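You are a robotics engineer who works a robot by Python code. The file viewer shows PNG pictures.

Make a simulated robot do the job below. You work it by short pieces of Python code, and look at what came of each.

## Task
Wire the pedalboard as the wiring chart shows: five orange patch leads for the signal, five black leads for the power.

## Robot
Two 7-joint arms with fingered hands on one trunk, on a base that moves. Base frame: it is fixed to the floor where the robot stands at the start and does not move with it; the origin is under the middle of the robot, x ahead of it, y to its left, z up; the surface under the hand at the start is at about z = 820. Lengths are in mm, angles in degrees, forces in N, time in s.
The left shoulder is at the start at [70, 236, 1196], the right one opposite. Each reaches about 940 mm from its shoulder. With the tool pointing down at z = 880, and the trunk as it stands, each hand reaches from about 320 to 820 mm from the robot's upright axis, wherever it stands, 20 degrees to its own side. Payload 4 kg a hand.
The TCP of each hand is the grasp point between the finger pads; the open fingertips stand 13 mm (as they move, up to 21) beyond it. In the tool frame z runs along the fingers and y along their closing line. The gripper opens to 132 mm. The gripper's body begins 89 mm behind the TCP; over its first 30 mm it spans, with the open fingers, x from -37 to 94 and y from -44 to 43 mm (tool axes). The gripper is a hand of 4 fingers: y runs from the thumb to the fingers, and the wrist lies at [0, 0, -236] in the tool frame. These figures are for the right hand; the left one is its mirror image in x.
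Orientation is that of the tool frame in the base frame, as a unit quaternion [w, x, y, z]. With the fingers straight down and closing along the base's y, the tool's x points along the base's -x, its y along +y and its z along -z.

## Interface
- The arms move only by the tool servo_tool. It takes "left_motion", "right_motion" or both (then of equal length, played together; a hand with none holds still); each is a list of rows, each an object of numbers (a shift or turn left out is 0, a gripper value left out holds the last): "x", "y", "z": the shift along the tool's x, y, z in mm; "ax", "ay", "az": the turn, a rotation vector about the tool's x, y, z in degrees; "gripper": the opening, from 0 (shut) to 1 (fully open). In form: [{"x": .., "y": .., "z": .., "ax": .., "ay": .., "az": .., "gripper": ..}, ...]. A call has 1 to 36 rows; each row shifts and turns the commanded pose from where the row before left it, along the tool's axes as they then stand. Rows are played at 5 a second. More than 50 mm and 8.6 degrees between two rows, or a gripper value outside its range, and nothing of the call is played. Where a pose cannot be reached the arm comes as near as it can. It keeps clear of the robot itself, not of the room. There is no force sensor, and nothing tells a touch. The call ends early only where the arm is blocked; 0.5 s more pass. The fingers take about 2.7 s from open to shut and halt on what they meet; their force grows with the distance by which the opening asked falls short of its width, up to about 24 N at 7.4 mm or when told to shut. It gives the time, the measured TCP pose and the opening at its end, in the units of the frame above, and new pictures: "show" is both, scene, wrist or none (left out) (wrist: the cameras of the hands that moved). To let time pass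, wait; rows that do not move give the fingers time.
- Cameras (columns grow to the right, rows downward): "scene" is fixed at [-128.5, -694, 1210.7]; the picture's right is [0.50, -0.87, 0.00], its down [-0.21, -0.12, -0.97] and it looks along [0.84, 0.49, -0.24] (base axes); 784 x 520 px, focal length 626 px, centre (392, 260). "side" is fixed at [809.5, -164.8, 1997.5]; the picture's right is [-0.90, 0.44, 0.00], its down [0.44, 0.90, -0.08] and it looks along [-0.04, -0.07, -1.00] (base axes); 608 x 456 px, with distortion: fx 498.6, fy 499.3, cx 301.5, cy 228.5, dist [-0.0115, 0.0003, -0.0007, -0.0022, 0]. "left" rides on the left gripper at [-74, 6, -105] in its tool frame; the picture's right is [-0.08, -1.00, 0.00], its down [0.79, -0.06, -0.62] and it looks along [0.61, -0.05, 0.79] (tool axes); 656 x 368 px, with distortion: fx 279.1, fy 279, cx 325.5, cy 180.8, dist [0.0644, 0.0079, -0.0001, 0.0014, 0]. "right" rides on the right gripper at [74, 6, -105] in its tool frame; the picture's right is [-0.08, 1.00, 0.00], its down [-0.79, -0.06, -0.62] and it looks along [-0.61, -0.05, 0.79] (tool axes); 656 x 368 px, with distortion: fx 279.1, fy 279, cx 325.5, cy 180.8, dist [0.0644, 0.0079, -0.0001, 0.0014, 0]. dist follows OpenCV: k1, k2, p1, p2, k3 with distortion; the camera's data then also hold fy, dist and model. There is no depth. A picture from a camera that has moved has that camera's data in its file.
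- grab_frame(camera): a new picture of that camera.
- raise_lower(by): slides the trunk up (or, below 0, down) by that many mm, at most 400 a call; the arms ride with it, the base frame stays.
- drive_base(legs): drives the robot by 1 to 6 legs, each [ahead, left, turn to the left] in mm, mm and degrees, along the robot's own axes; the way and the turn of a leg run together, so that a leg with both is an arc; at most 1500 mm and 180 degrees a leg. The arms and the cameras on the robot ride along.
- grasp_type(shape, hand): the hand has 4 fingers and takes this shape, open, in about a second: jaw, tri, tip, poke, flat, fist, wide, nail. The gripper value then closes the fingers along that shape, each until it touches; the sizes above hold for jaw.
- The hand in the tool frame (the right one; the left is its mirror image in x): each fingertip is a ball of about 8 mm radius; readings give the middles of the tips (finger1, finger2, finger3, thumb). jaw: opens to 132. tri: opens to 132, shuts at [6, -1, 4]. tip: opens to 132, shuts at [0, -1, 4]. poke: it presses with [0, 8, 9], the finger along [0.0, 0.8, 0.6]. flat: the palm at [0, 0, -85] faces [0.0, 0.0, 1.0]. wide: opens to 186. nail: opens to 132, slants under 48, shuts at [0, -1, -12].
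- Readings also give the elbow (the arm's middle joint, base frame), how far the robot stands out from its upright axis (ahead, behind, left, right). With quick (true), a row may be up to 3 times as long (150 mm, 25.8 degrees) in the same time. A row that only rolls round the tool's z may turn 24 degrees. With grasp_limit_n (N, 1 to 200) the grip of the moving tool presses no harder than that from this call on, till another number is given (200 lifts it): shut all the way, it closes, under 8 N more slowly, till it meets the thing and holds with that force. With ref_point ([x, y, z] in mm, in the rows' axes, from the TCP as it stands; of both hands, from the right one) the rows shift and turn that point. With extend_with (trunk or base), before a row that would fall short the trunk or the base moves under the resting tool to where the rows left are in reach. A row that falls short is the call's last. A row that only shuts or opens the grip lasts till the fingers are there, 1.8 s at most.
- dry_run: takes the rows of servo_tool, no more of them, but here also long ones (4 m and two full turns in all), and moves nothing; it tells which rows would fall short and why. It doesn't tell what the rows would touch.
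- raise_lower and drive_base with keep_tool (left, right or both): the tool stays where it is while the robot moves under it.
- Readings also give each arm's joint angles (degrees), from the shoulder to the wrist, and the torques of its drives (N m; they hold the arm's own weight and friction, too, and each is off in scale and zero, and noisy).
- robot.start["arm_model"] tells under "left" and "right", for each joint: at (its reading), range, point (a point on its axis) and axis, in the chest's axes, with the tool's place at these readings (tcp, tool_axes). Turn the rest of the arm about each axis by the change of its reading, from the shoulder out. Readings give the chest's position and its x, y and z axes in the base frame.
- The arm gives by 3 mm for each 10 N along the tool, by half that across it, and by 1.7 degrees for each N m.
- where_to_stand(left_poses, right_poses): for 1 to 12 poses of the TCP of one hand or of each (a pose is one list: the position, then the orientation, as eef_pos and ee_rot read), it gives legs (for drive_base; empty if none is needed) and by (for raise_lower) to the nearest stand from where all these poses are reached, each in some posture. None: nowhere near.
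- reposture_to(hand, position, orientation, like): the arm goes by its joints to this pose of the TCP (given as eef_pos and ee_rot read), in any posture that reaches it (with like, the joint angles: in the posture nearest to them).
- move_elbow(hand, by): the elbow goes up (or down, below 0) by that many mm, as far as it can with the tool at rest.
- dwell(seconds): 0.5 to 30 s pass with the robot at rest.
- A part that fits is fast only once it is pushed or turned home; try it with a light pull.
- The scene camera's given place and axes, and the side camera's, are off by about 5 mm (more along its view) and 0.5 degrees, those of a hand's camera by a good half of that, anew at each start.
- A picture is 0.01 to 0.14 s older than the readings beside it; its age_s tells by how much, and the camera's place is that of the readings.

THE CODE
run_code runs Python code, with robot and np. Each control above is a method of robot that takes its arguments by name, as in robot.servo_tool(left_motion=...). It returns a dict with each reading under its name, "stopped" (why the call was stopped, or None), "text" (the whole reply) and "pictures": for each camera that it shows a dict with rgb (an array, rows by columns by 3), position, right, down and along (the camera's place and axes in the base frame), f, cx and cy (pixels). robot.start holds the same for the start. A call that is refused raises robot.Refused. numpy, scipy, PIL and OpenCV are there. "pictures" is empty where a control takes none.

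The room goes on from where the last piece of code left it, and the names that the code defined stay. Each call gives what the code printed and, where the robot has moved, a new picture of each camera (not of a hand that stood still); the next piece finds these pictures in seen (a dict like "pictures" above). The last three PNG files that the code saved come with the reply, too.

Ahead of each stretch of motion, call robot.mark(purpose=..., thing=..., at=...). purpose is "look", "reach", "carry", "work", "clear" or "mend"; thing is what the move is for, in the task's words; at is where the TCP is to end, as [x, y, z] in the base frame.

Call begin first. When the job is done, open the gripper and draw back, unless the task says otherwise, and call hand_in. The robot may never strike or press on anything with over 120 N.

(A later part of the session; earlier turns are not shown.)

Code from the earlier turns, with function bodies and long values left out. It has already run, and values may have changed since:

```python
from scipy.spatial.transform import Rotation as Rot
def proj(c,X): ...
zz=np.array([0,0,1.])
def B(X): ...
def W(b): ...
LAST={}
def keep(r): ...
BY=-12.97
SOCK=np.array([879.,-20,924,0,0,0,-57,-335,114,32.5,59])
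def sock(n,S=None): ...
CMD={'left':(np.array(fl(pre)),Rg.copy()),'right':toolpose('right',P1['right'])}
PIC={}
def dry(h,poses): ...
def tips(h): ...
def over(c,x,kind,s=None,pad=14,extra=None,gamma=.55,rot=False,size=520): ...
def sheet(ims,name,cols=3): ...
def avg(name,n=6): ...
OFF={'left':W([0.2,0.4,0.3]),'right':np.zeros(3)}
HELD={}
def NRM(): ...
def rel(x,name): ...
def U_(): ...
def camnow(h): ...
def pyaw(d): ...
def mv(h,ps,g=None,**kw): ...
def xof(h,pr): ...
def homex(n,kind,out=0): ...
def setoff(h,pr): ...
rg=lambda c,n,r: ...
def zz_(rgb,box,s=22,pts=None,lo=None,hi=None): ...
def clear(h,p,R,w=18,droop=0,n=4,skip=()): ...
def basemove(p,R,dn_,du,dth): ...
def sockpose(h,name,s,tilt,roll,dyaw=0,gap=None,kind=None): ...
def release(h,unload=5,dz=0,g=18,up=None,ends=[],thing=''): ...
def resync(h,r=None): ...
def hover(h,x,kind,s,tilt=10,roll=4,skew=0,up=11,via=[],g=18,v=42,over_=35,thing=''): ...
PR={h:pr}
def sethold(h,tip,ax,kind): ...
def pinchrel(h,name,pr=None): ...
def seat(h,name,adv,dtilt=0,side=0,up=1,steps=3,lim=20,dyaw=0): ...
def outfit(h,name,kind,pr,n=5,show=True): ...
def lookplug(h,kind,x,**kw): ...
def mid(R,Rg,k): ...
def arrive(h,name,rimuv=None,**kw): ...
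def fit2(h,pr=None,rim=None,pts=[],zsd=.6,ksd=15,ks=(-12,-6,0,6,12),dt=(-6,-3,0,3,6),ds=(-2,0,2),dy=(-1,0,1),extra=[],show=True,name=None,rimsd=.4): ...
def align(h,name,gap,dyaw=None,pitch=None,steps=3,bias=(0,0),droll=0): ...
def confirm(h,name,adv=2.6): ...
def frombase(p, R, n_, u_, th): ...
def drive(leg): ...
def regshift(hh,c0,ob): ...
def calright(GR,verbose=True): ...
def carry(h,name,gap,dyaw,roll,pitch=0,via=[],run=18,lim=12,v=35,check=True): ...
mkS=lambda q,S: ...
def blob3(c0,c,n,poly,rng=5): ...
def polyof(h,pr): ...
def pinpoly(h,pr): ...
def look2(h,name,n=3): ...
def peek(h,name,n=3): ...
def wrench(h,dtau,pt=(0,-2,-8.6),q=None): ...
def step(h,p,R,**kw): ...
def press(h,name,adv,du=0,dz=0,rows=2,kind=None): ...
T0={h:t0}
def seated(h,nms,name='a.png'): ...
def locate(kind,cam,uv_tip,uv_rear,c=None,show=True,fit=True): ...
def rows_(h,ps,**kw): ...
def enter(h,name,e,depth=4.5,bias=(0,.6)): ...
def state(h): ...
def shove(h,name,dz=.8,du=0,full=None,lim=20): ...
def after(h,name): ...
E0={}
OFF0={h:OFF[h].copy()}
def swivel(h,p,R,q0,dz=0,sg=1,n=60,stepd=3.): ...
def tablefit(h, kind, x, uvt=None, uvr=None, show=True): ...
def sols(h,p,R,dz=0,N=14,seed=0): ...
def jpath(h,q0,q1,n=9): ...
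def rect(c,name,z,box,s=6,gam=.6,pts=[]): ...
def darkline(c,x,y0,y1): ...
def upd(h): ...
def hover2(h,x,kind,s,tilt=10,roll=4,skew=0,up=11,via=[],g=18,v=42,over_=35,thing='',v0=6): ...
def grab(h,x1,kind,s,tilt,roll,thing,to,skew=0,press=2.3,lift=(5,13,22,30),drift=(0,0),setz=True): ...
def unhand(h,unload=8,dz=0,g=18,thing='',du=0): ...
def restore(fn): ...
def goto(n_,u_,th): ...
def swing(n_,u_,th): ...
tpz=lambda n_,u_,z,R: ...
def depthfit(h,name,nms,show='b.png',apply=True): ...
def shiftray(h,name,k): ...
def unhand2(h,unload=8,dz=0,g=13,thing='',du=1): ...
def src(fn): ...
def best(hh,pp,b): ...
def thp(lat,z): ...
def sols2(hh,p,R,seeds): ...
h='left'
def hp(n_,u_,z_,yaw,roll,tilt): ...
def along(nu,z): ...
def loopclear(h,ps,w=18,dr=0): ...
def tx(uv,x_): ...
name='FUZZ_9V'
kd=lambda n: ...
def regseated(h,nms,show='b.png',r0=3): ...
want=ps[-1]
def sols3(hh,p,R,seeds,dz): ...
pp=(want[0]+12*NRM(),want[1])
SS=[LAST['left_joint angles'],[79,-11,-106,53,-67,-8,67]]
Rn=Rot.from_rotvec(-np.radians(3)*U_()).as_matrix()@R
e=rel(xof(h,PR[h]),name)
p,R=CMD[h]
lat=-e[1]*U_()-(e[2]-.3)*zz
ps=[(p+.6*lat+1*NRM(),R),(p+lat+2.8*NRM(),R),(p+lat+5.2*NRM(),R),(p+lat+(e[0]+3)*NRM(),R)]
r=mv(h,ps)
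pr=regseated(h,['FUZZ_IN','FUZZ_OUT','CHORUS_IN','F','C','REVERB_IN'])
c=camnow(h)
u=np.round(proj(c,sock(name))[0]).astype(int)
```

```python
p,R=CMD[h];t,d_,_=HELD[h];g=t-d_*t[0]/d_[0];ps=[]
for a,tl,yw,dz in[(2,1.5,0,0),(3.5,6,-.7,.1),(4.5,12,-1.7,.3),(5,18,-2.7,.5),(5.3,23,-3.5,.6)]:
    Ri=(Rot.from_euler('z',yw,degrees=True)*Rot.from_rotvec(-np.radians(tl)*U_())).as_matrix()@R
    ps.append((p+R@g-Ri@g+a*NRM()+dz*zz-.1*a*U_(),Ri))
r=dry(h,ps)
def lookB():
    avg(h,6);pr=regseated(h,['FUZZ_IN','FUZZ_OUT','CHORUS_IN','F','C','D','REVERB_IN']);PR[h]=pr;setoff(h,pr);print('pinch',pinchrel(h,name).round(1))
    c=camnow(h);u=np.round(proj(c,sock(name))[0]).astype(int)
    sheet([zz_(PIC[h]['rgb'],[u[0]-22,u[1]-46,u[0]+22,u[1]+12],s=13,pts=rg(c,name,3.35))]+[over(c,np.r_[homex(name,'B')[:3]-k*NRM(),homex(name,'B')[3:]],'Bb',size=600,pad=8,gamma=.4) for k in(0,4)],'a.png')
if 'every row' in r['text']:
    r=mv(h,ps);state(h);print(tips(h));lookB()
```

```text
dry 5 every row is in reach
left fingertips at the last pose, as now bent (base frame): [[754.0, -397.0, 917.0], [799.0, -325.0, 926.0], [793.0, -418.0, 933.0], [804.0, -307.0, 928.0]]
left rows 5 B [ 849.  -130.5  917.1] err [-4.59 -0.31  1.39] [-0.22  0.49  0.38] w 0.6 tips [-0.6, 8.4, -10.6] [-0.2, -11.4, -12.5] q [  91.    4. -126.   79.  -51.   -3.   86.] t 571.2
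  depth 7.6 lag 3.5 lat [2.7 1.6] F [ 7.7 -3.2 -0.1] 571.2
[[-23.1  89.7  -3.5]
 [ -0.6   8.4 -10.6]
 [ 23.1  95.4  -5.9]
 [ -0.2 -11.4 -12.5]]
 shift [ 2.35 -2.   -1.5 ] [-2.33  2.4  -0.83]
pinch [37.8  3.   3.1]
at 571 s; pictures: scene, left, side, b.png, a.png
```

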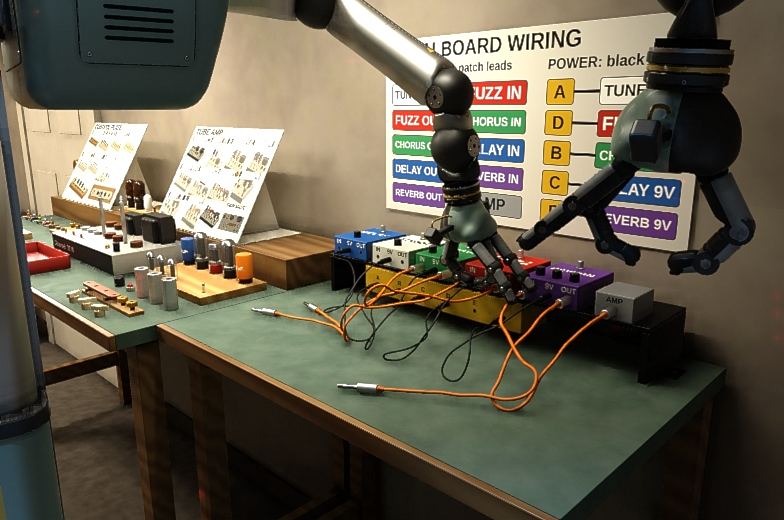

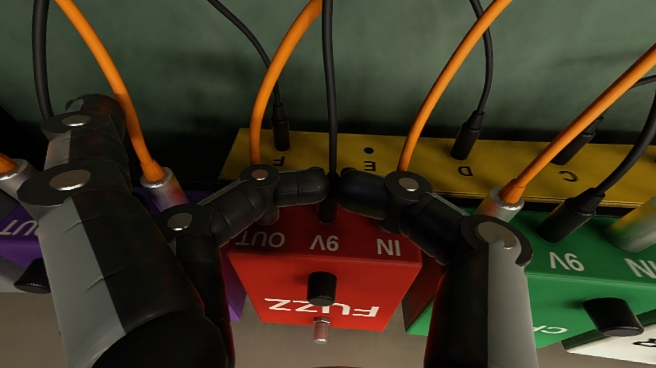

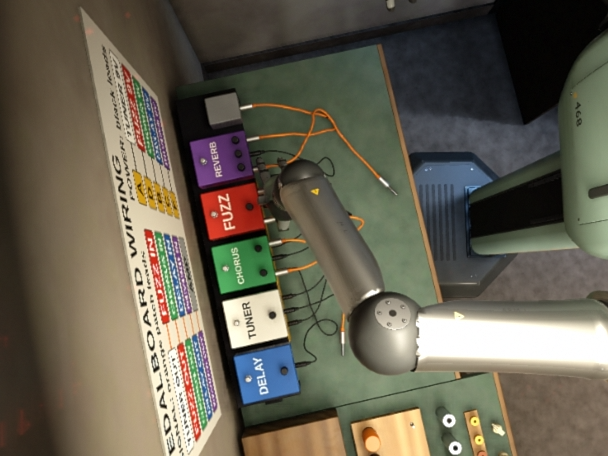

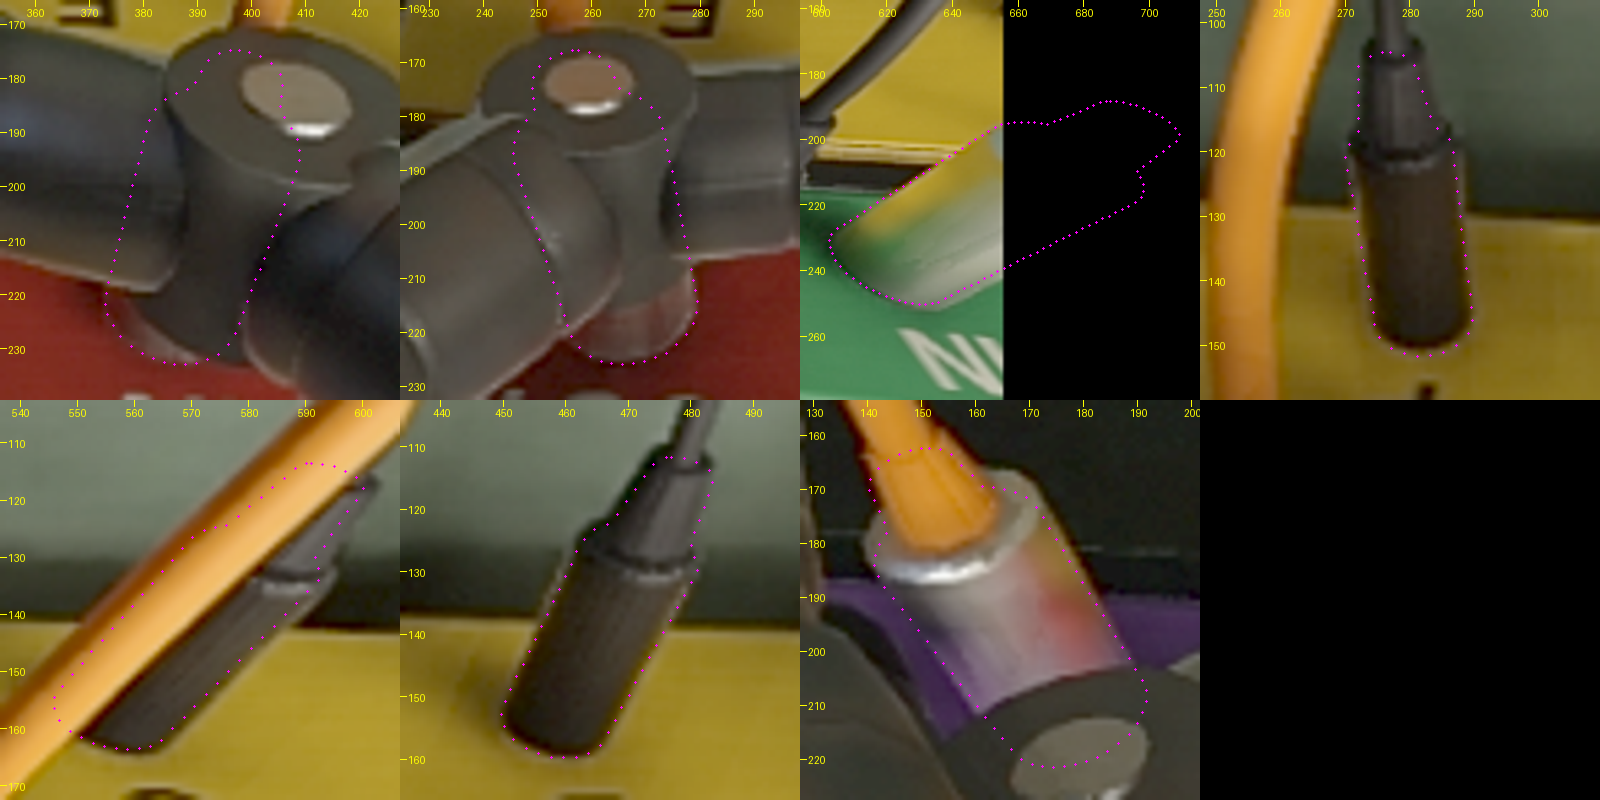

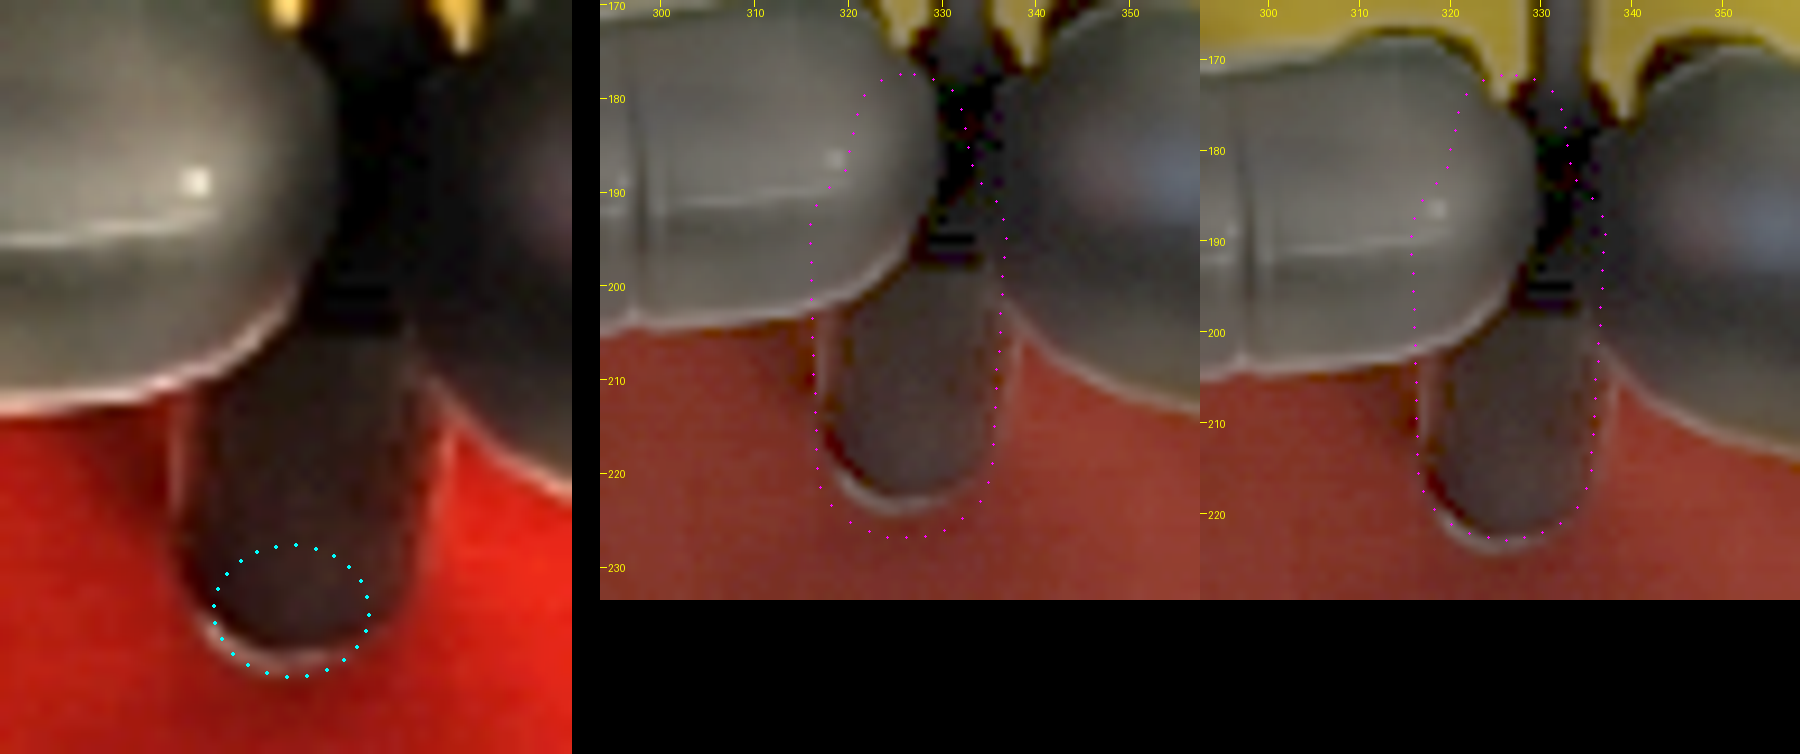

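```python
p,R=CMD[h]
ps=[(p-2.0*U_()+.5*NRM(),R),(p-2.8*U_()+2.5*NRM()-.4*zz,R),(p-2.8*U_()+5*NRM()-.4*zz,R)]
r=mv(h,ps,grasp_limit_n=6);state(h);print(tips(h));lookB()
```

```text
left rows 3 B [ 849.7 -134.7  917.7] err [-8.9  -1.68  2.43] [-0.35  0.53  0.38] w 1.1 tips [-0.2, 6.6, -11.0] [0.0, -11.8, -13.0] q [  89.    5. -122.   77.  -54.   -4.   83.] t 572.3
  depth 8.0 lag 8.1 lat [0.2 1.4] F [15.3 -5.9 -3.9] 572.3
[[-23.4  83.3   1.6]
 [ -0.2   6.6 -11. ]
 [ 23.1  90.4  -2.7]
 [  0.  -11.8 -13. ]]
 shift [-2.  1.  0.] [ 0.53 -2.01  0.83]
pinch [32.3 -1.8  3.5]
at 572 s; pictures: scene, left, side, b.png, a.png
```

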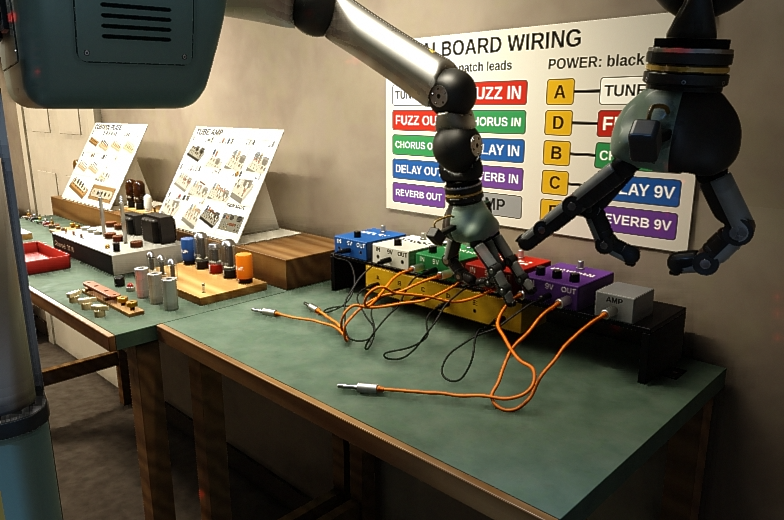

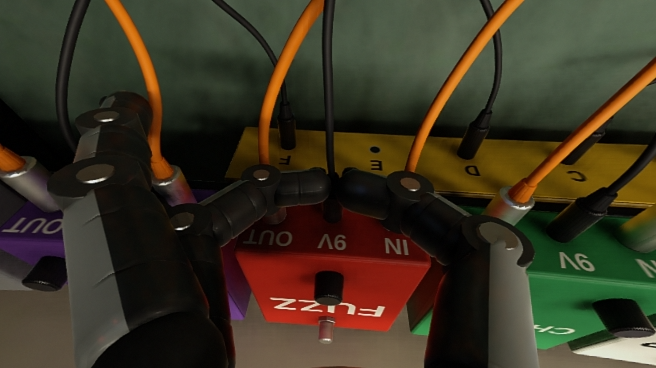

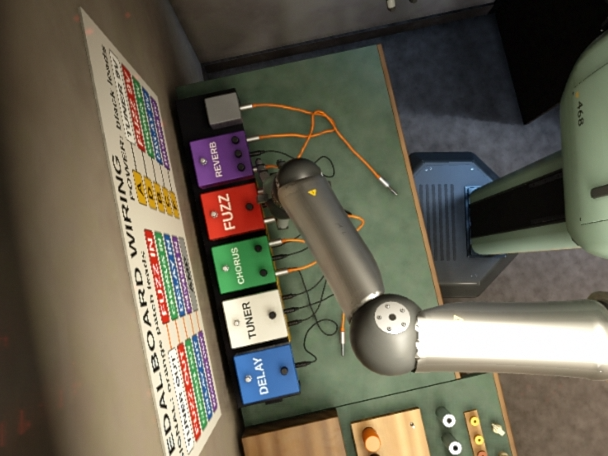

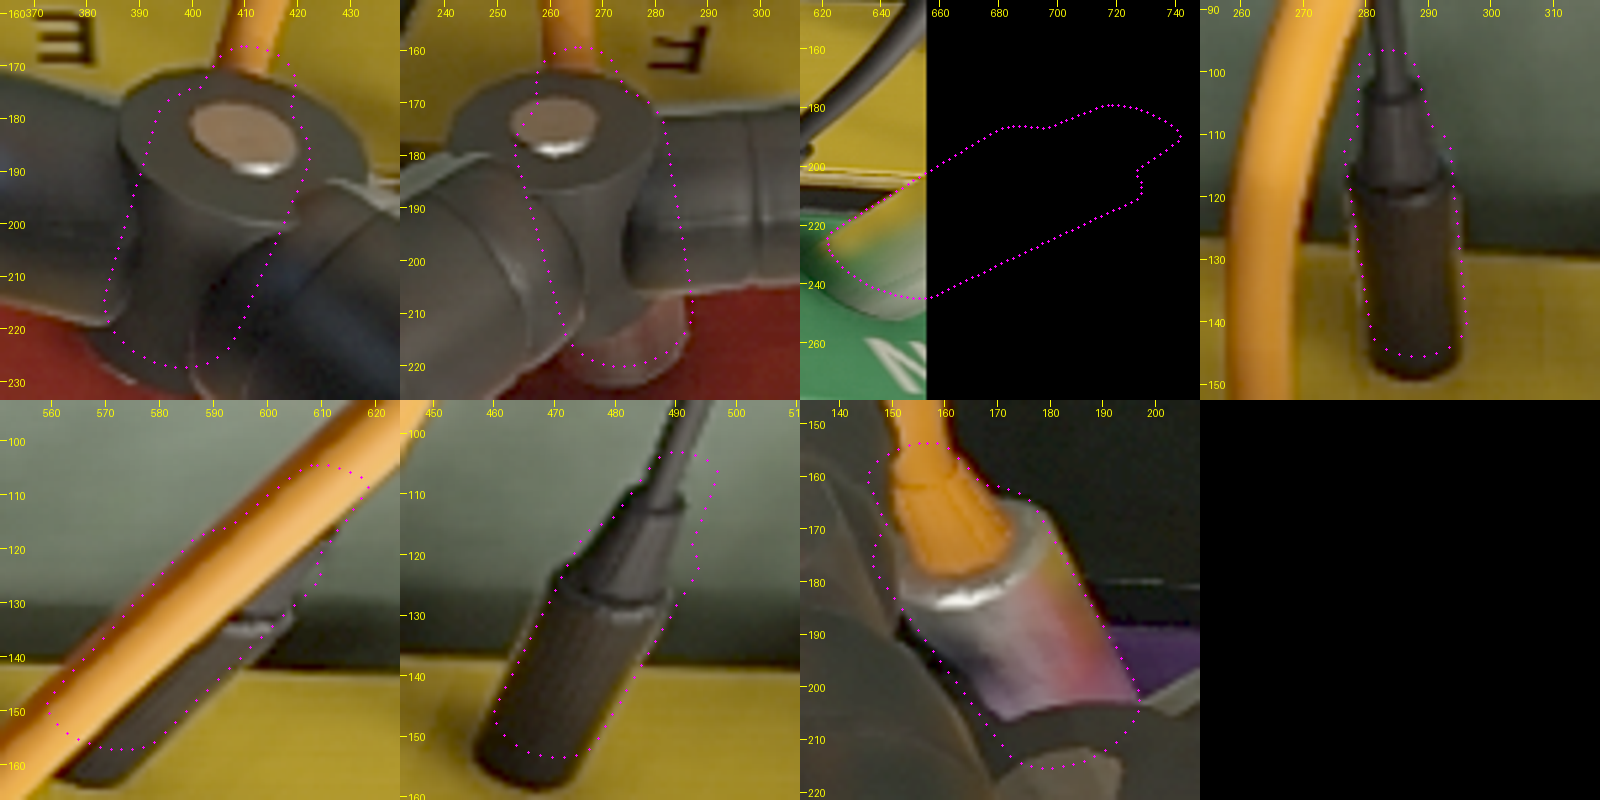

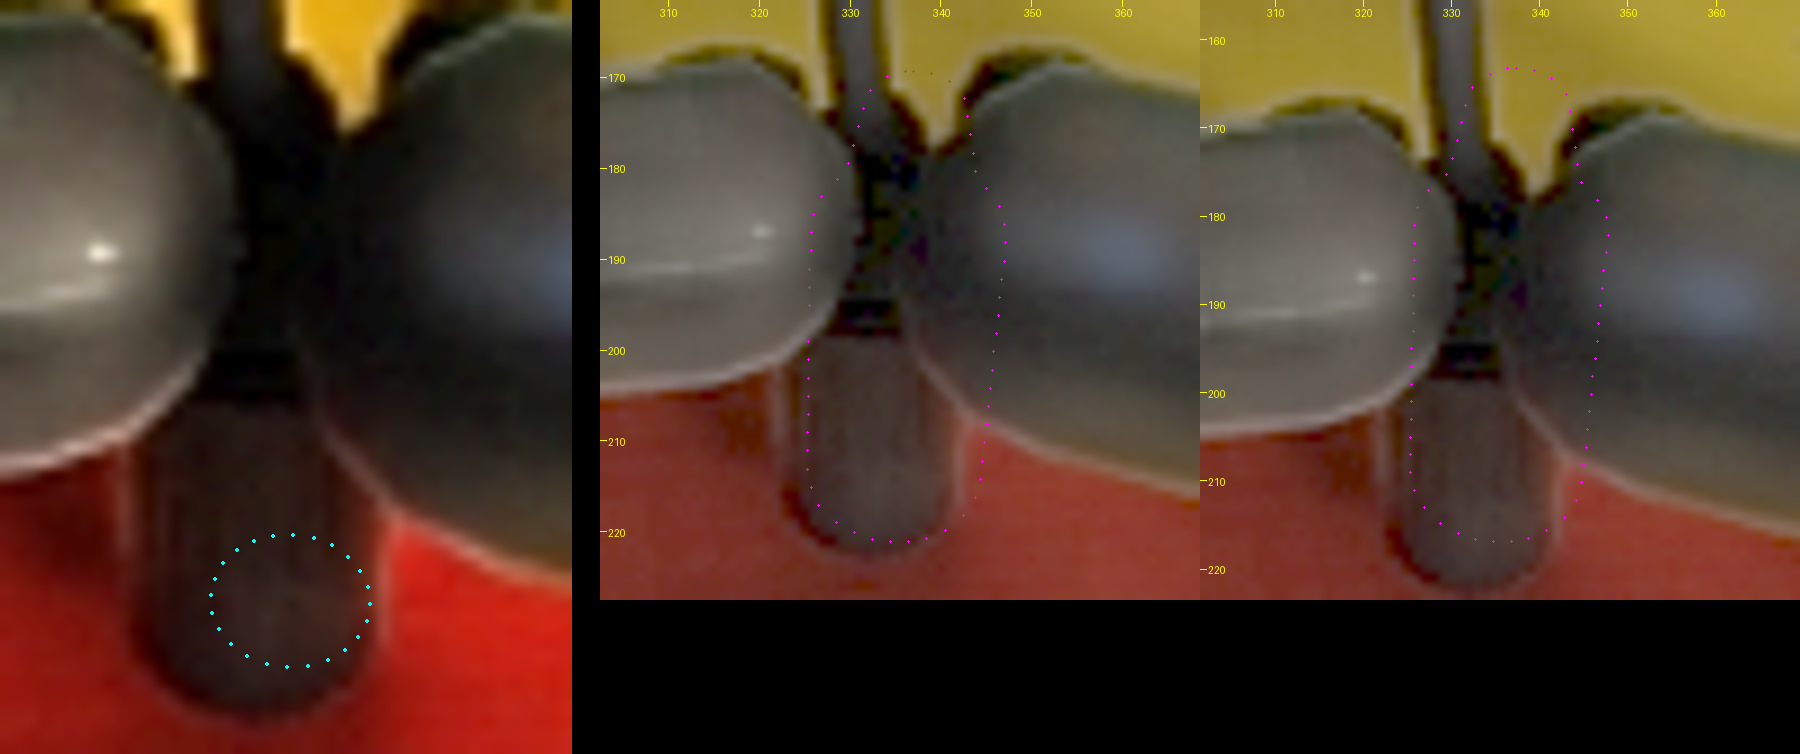

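```python
OFF[h]=OFF[h]+W([-4.5,1.5,0])
lookB()
p,R=PR[h]
def rs(v): 
    q=rel(p+R@np.array(v,float),name);return q.round(1)
print('finger knuckle',rs([0,26.2,-17.2]),'front face low edge',rs([8.4,26.2,-9.5]),'rear',rs([-8.4,26.2,-9.5]))
print('thumb knuckle',rs([0,-30.5,-20.5]),'front low edge',rs([10,-30.5,-11.2]),'rear',rs([-10,-30.5,-11.2]))
print('idle front',rs(tips(h)[2]),'idle rear',rs(tips(h)[0]))
print('hand yaw/tilt',pyaw(R@np.array([1,0,0]))[0]-BY-SOCK[3],pyaw(R@np.array([1,0,0]))[1])
x=fit2(h,rim=None,ks=(-9,-6,-3,0),dt=(20,22,24,26,28),ds=(-3,-2,-1,0),dy=(-1,0,1),zsd=.5,ksd=10,name=name,show=False)
over(camnow(h),x,'B',size=700,pad=8,gamma=.4,extra=proj(camnow(h),sock(name))).save('c.png')
```

```text
shift [-1.   -0.35 -0.75] [-0.83 -0.99  0.12]
pinch [37.6 -1.3  3.7]
finger knuckle [ 41.3 -28.9  14.5] front face low edge [ 31.6 -29.8   8.6] rear [ 48.1 -28.8   5.4]
thumb knuckle [38.2 27.9 15. ] front low edge [26.6 26.7  7.8] rear [46.2 27.9  4. ]
idle front [ 20.2 -95.    7.9] idle rear [ 64.5 -85.6  -5.7]
hand yaw/tilt -3.278861453111086 11.123258205077391
fit tip [ 896.  -131.7  914.6] yaw -0.2 pitch -12.3 [] sd [5.4 1.2 3.9 1.6 2.9] [(40, 0.15)]
 in hand: tip [47.4 -6.3 12.7] s 51.8 axis [-2.  -7.6] tilt 23.2 skew -4.8 priors [-0.   0.2 -0.5]
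 gap,side,up [-12.95  -0.9   -7.23] yaw 0.5 pitch -12.3
at 572 s; pictures: b.png, a.png, c.png
```

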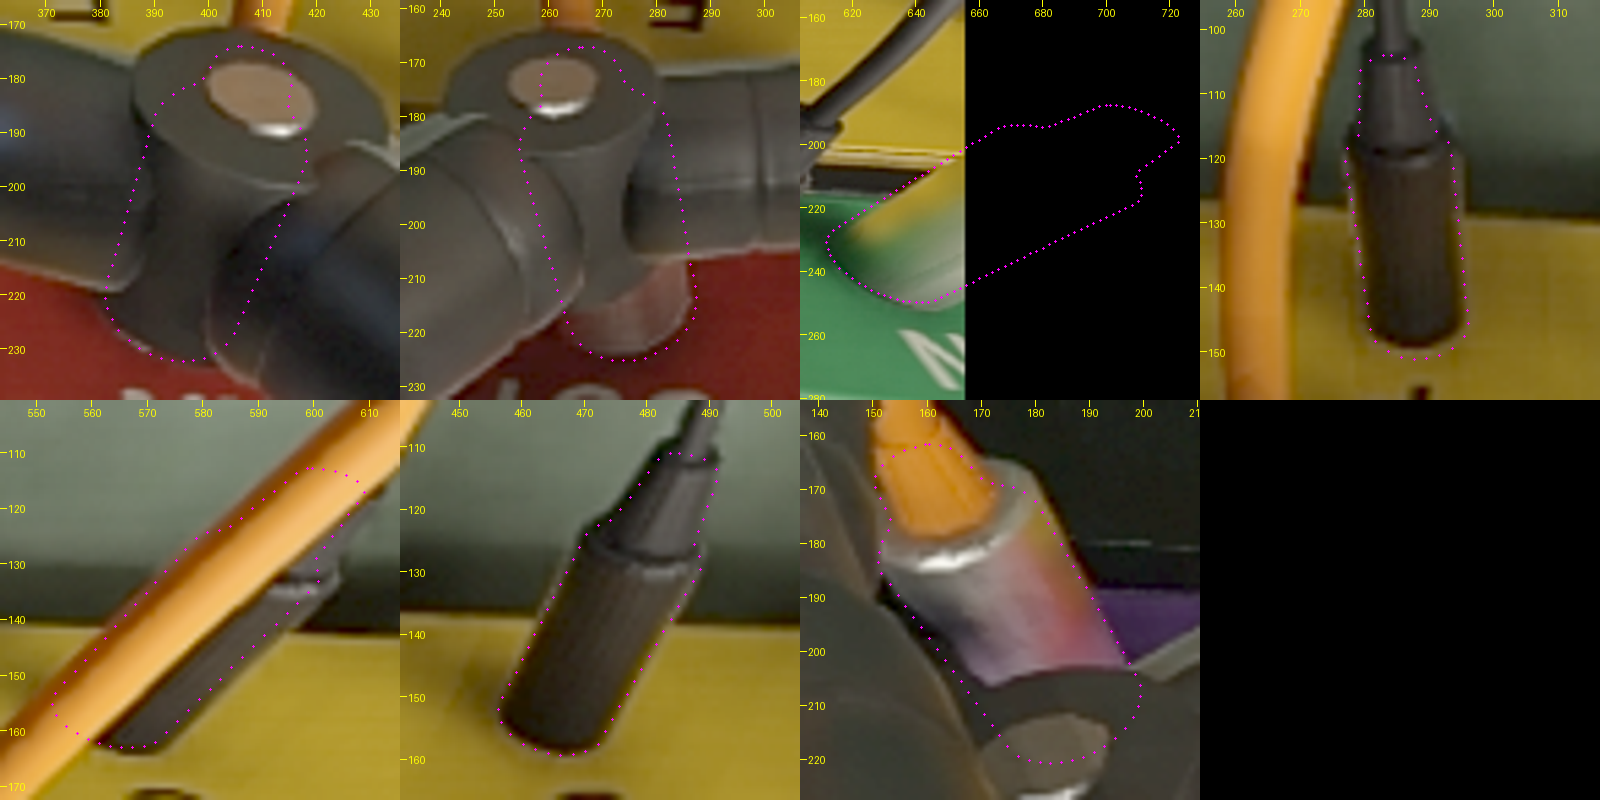

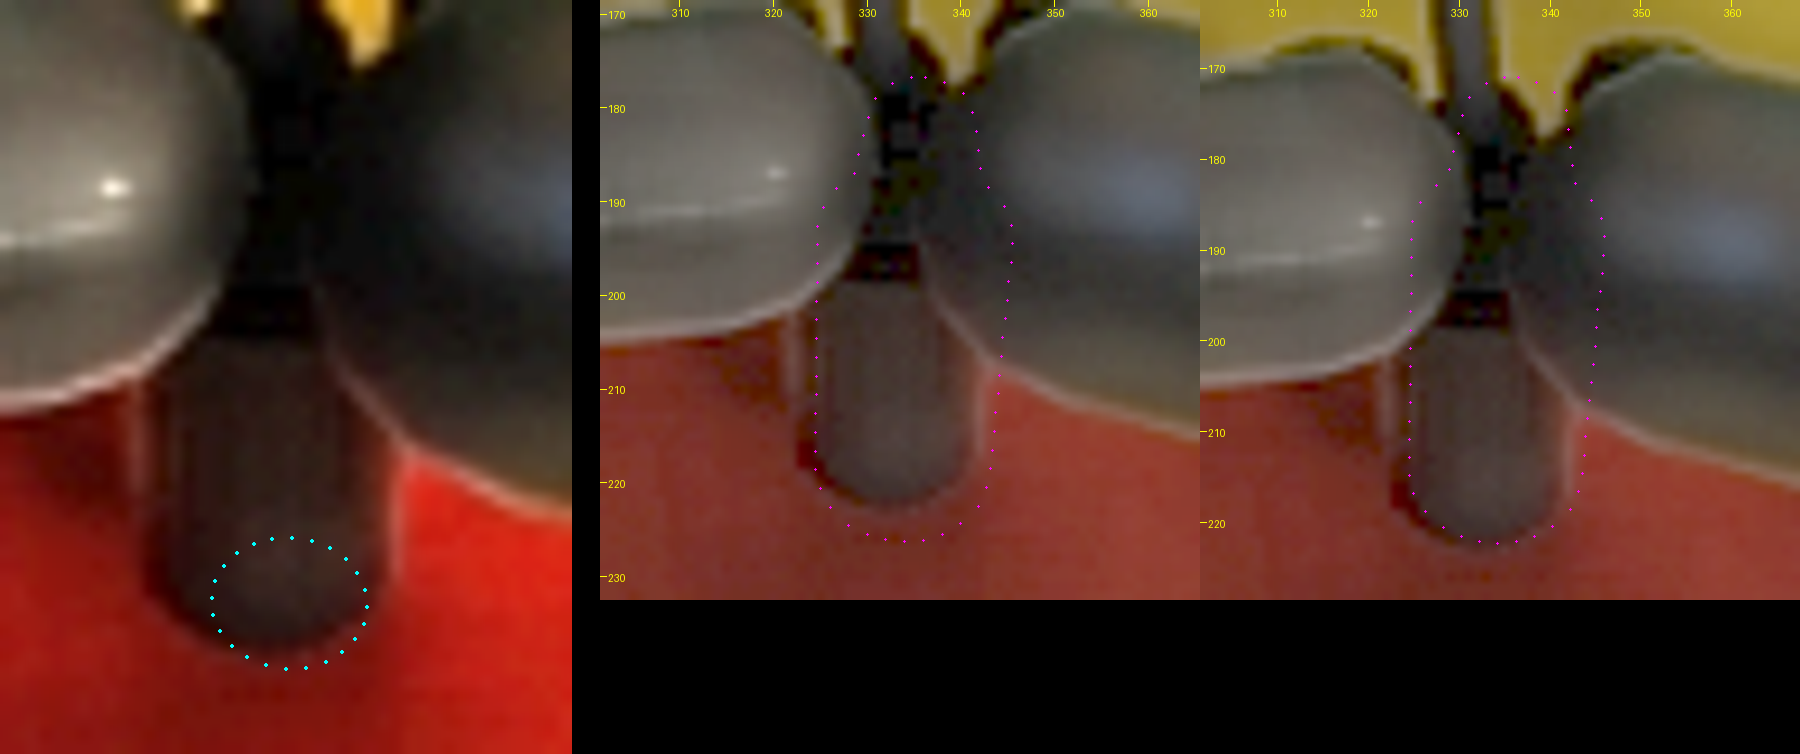

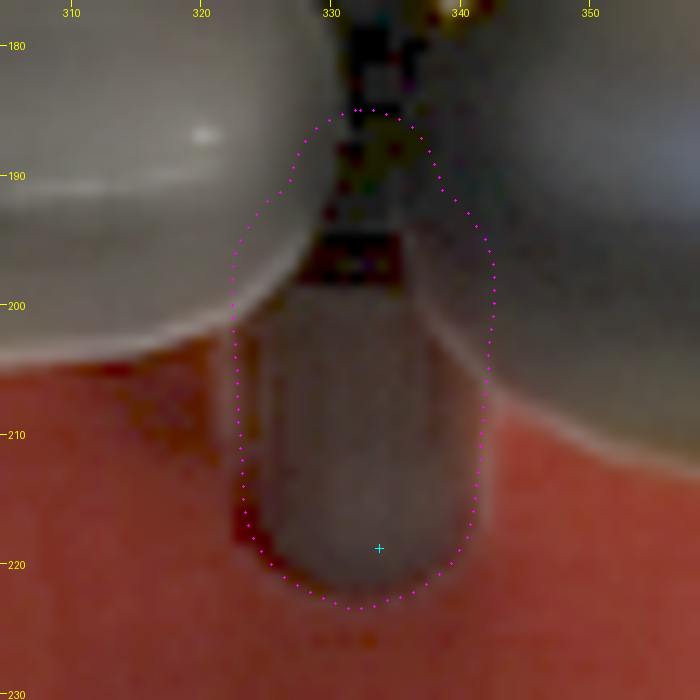

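```python
HELD[h]=(np.array([40.5,-3,0.]),np.array([40.5,-1,7.6])/np.linalg.norm([40.5,-1,7.6]),'B')
p,R=CMD[h];g=np.array([0,-2,-7.6]);ps=[]
for a,tl,du,dz in[(-1.5,2,.7,-1.5),(-1.5,4,1.3,-3.0),(0,5,1.3,-3.2)]:
    Ri=Rot.from_rotvec(-np.radians(tl)*U_()).as_matrix()@R
    ps.append((p+R@g-Ri@g+a*NRM()+dz*zz+du*U_(),Ri))
q0=np.array(LAST[h+'_eef_pos']);c0=CMD[h][0].copy()
r=mv(h,ps,grasp_limit_n=4);state(h);print(tips(h))
OFF[h]=OFF[h]+(np.array(LAST[h+'_eef_pos'])-q0)-(CMD[h][0]-c0);lookB()
```

```text
left rows 3 B [ 850.6 -133.1  915.7] err [-8.6  -1.32  3.51] [0.25 0.47 0.49] w 0.5 tips [0.3, 8.6, -11.1] [0.0, -11.8, -13.0] q [  89.    4. -123.   80.  -54.  -11.   85.] t 573.6
  depth 9.6 lag 7.1 lat [-0.9  0.4] F [14.6 -2.3 -6.5] 573.6
[[-23.2  87.6  -1.5]
 [  0.3   8.6 -11.1]
 [ 23.1  90.4  -2.7]
 [  0.  -11.8 -13. ]]
 shift [2.35 0.   0.  ] [0.03 2.35 0.  ]
pinch [36.7 -0.   2.6]
at 574 s; pictures: scene, left, side, b.png, a.png
```

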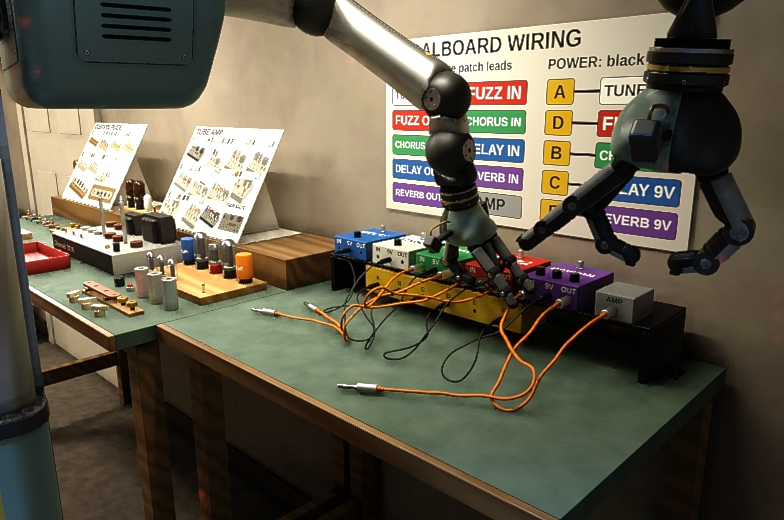

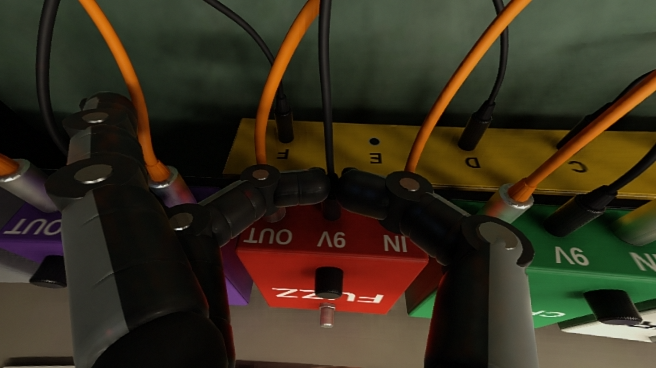

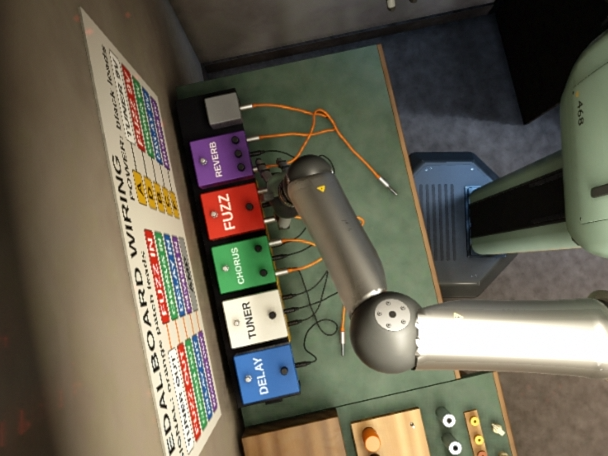

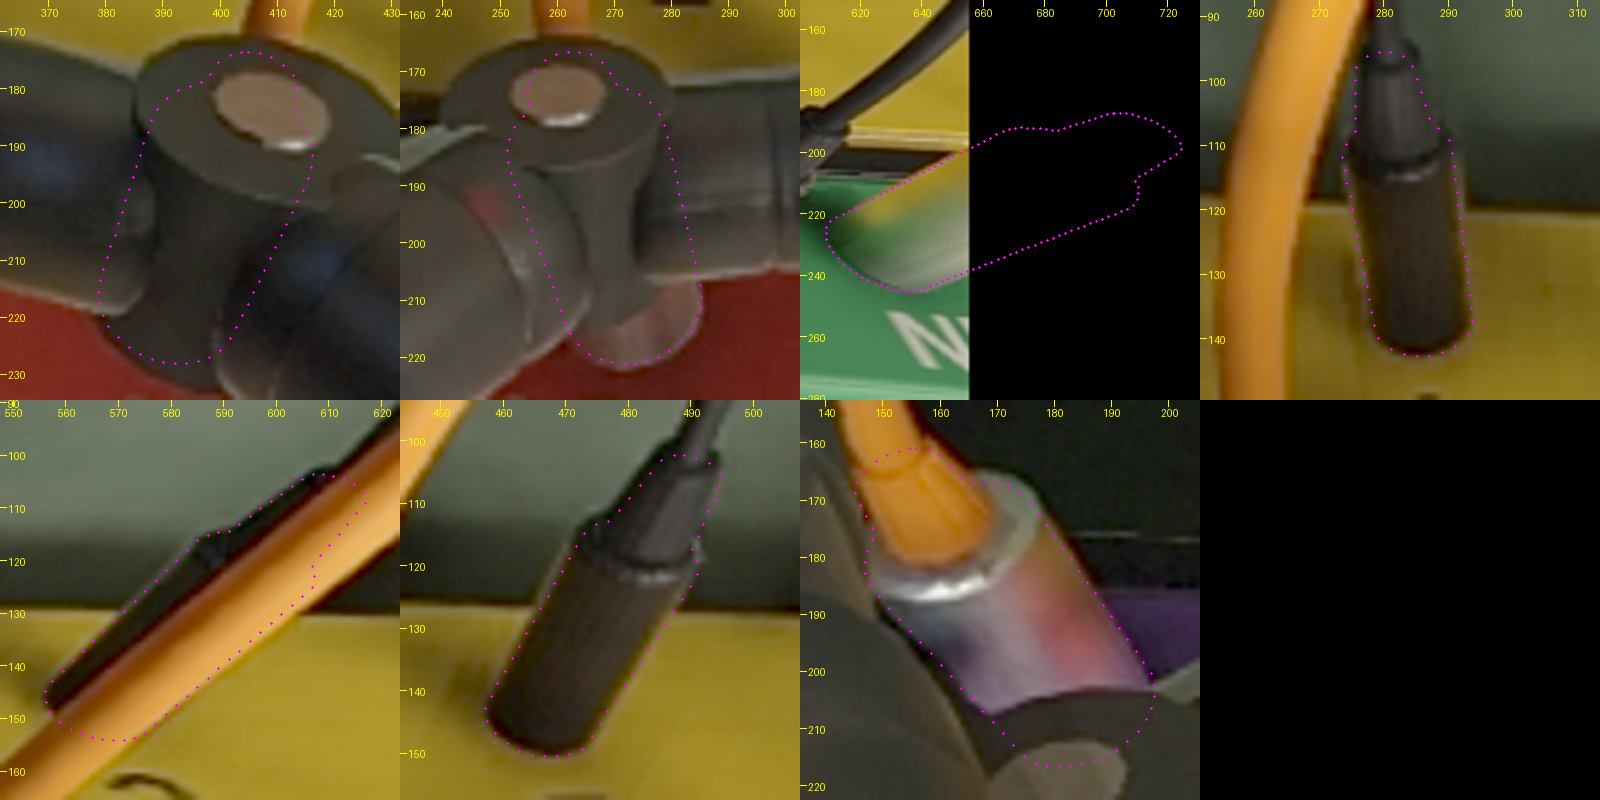

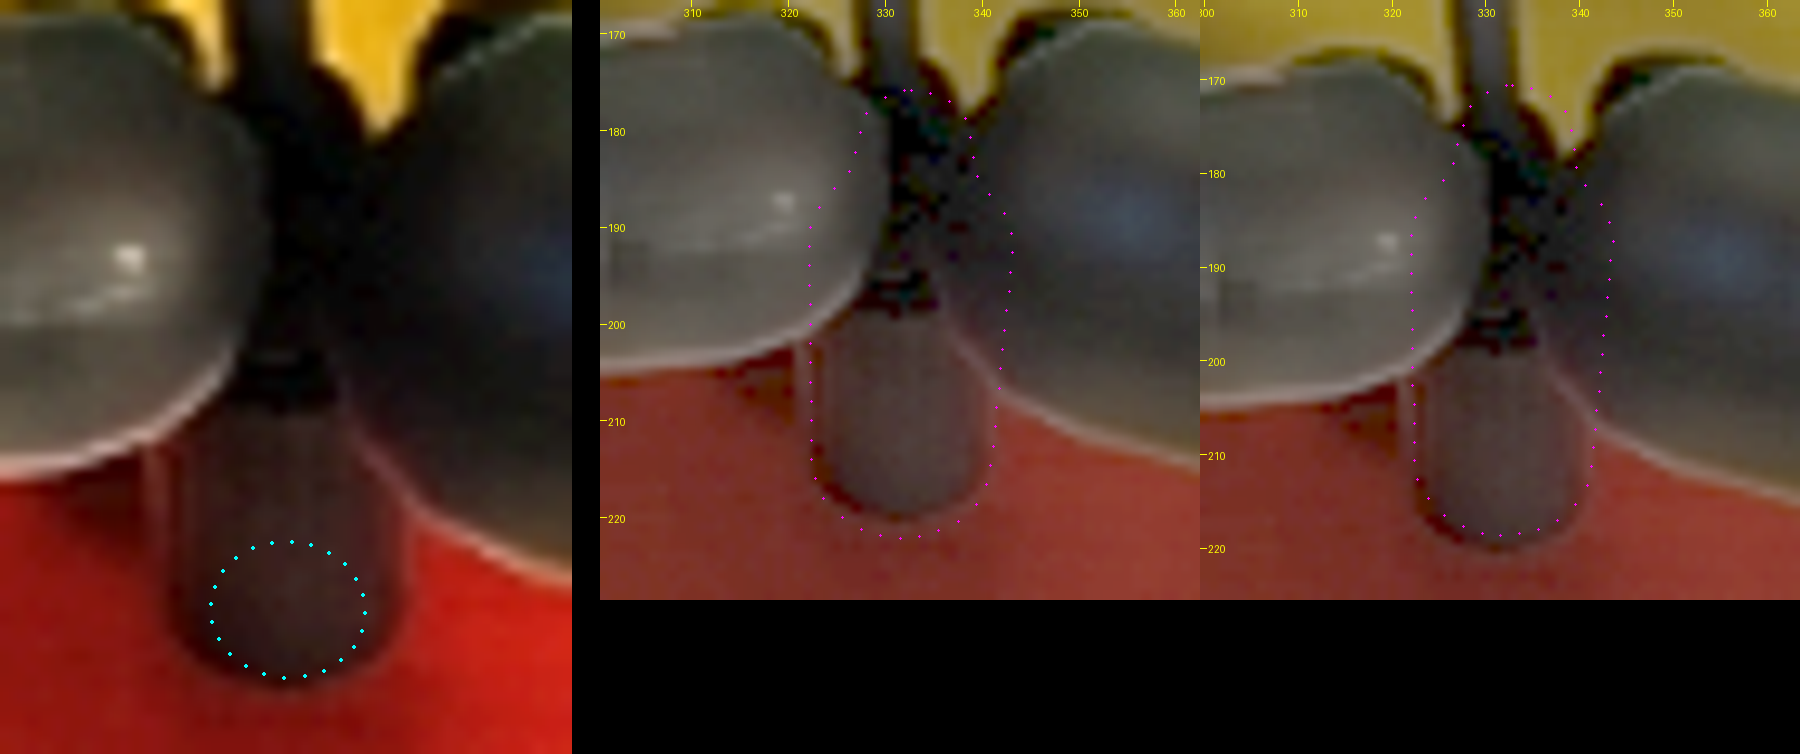

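```python
p,R=CMD[h];g=np.array([0,-2,-7.6]);ps=[]
for a,k,dz in[(-4,.5,1.6),(-5.5,1,3.2),(-3,1,3.3),(-.5,1,3.3),(1.5,1,3.3)]:
    Ri=(Rot.from_euler('z',2*k,degrees=True)*Rot.from_rotvec(np.radians(3*k)*NRM())).as_matrix()@R
    ps.append((p+R@g-Ri@g+a*NRM()+dz*zz,Ri))
print('thumb knuckle rise',((ps[-1][1]-R)@np.array([0,-30.5,-13]))[2])
q0=np.array(LAST[h+'_eef_pos']);c0=CMD[h][0].copy()
r=mv(h,ps);state(h);print(tips(h))
OFF[h]=OFF[h]+(np.array(LAST[h+'_eef_pos'])-q0)-(CMD[h][0]-c0);lookB()
```

```text
thumb knuckle rise 1.6165596452533229
left rows 5 B [ 851.7 -132.2  916.6] err [-9.16 -0.86  1.24] [-0.25  0.57 -0.17] w 0.4 tips [0.2, 6.6, -10.2] [0.5, -11.9, -12.6] q [  89.    2. -123.   78.  -57.  -10.   87.] t 574.8
  depth 11.3 lag 7.0 lat [0.9 1.2] F [13.6 -3.5 -1.7] 574.8
[[-22.5  88.3  -1.6]
 [  0.2   6.6 -10.2]
 [ 22.7  94.3  -5.4]
 [  0.5 -11.9 -12.6]]
 shift [-1.35 -1.    0.75] [ 0.14 -1.33 -1.24]
pinch [34.8 -0.   2.3]
at 575 s; pictures: scene, side, b.png, a.png
```

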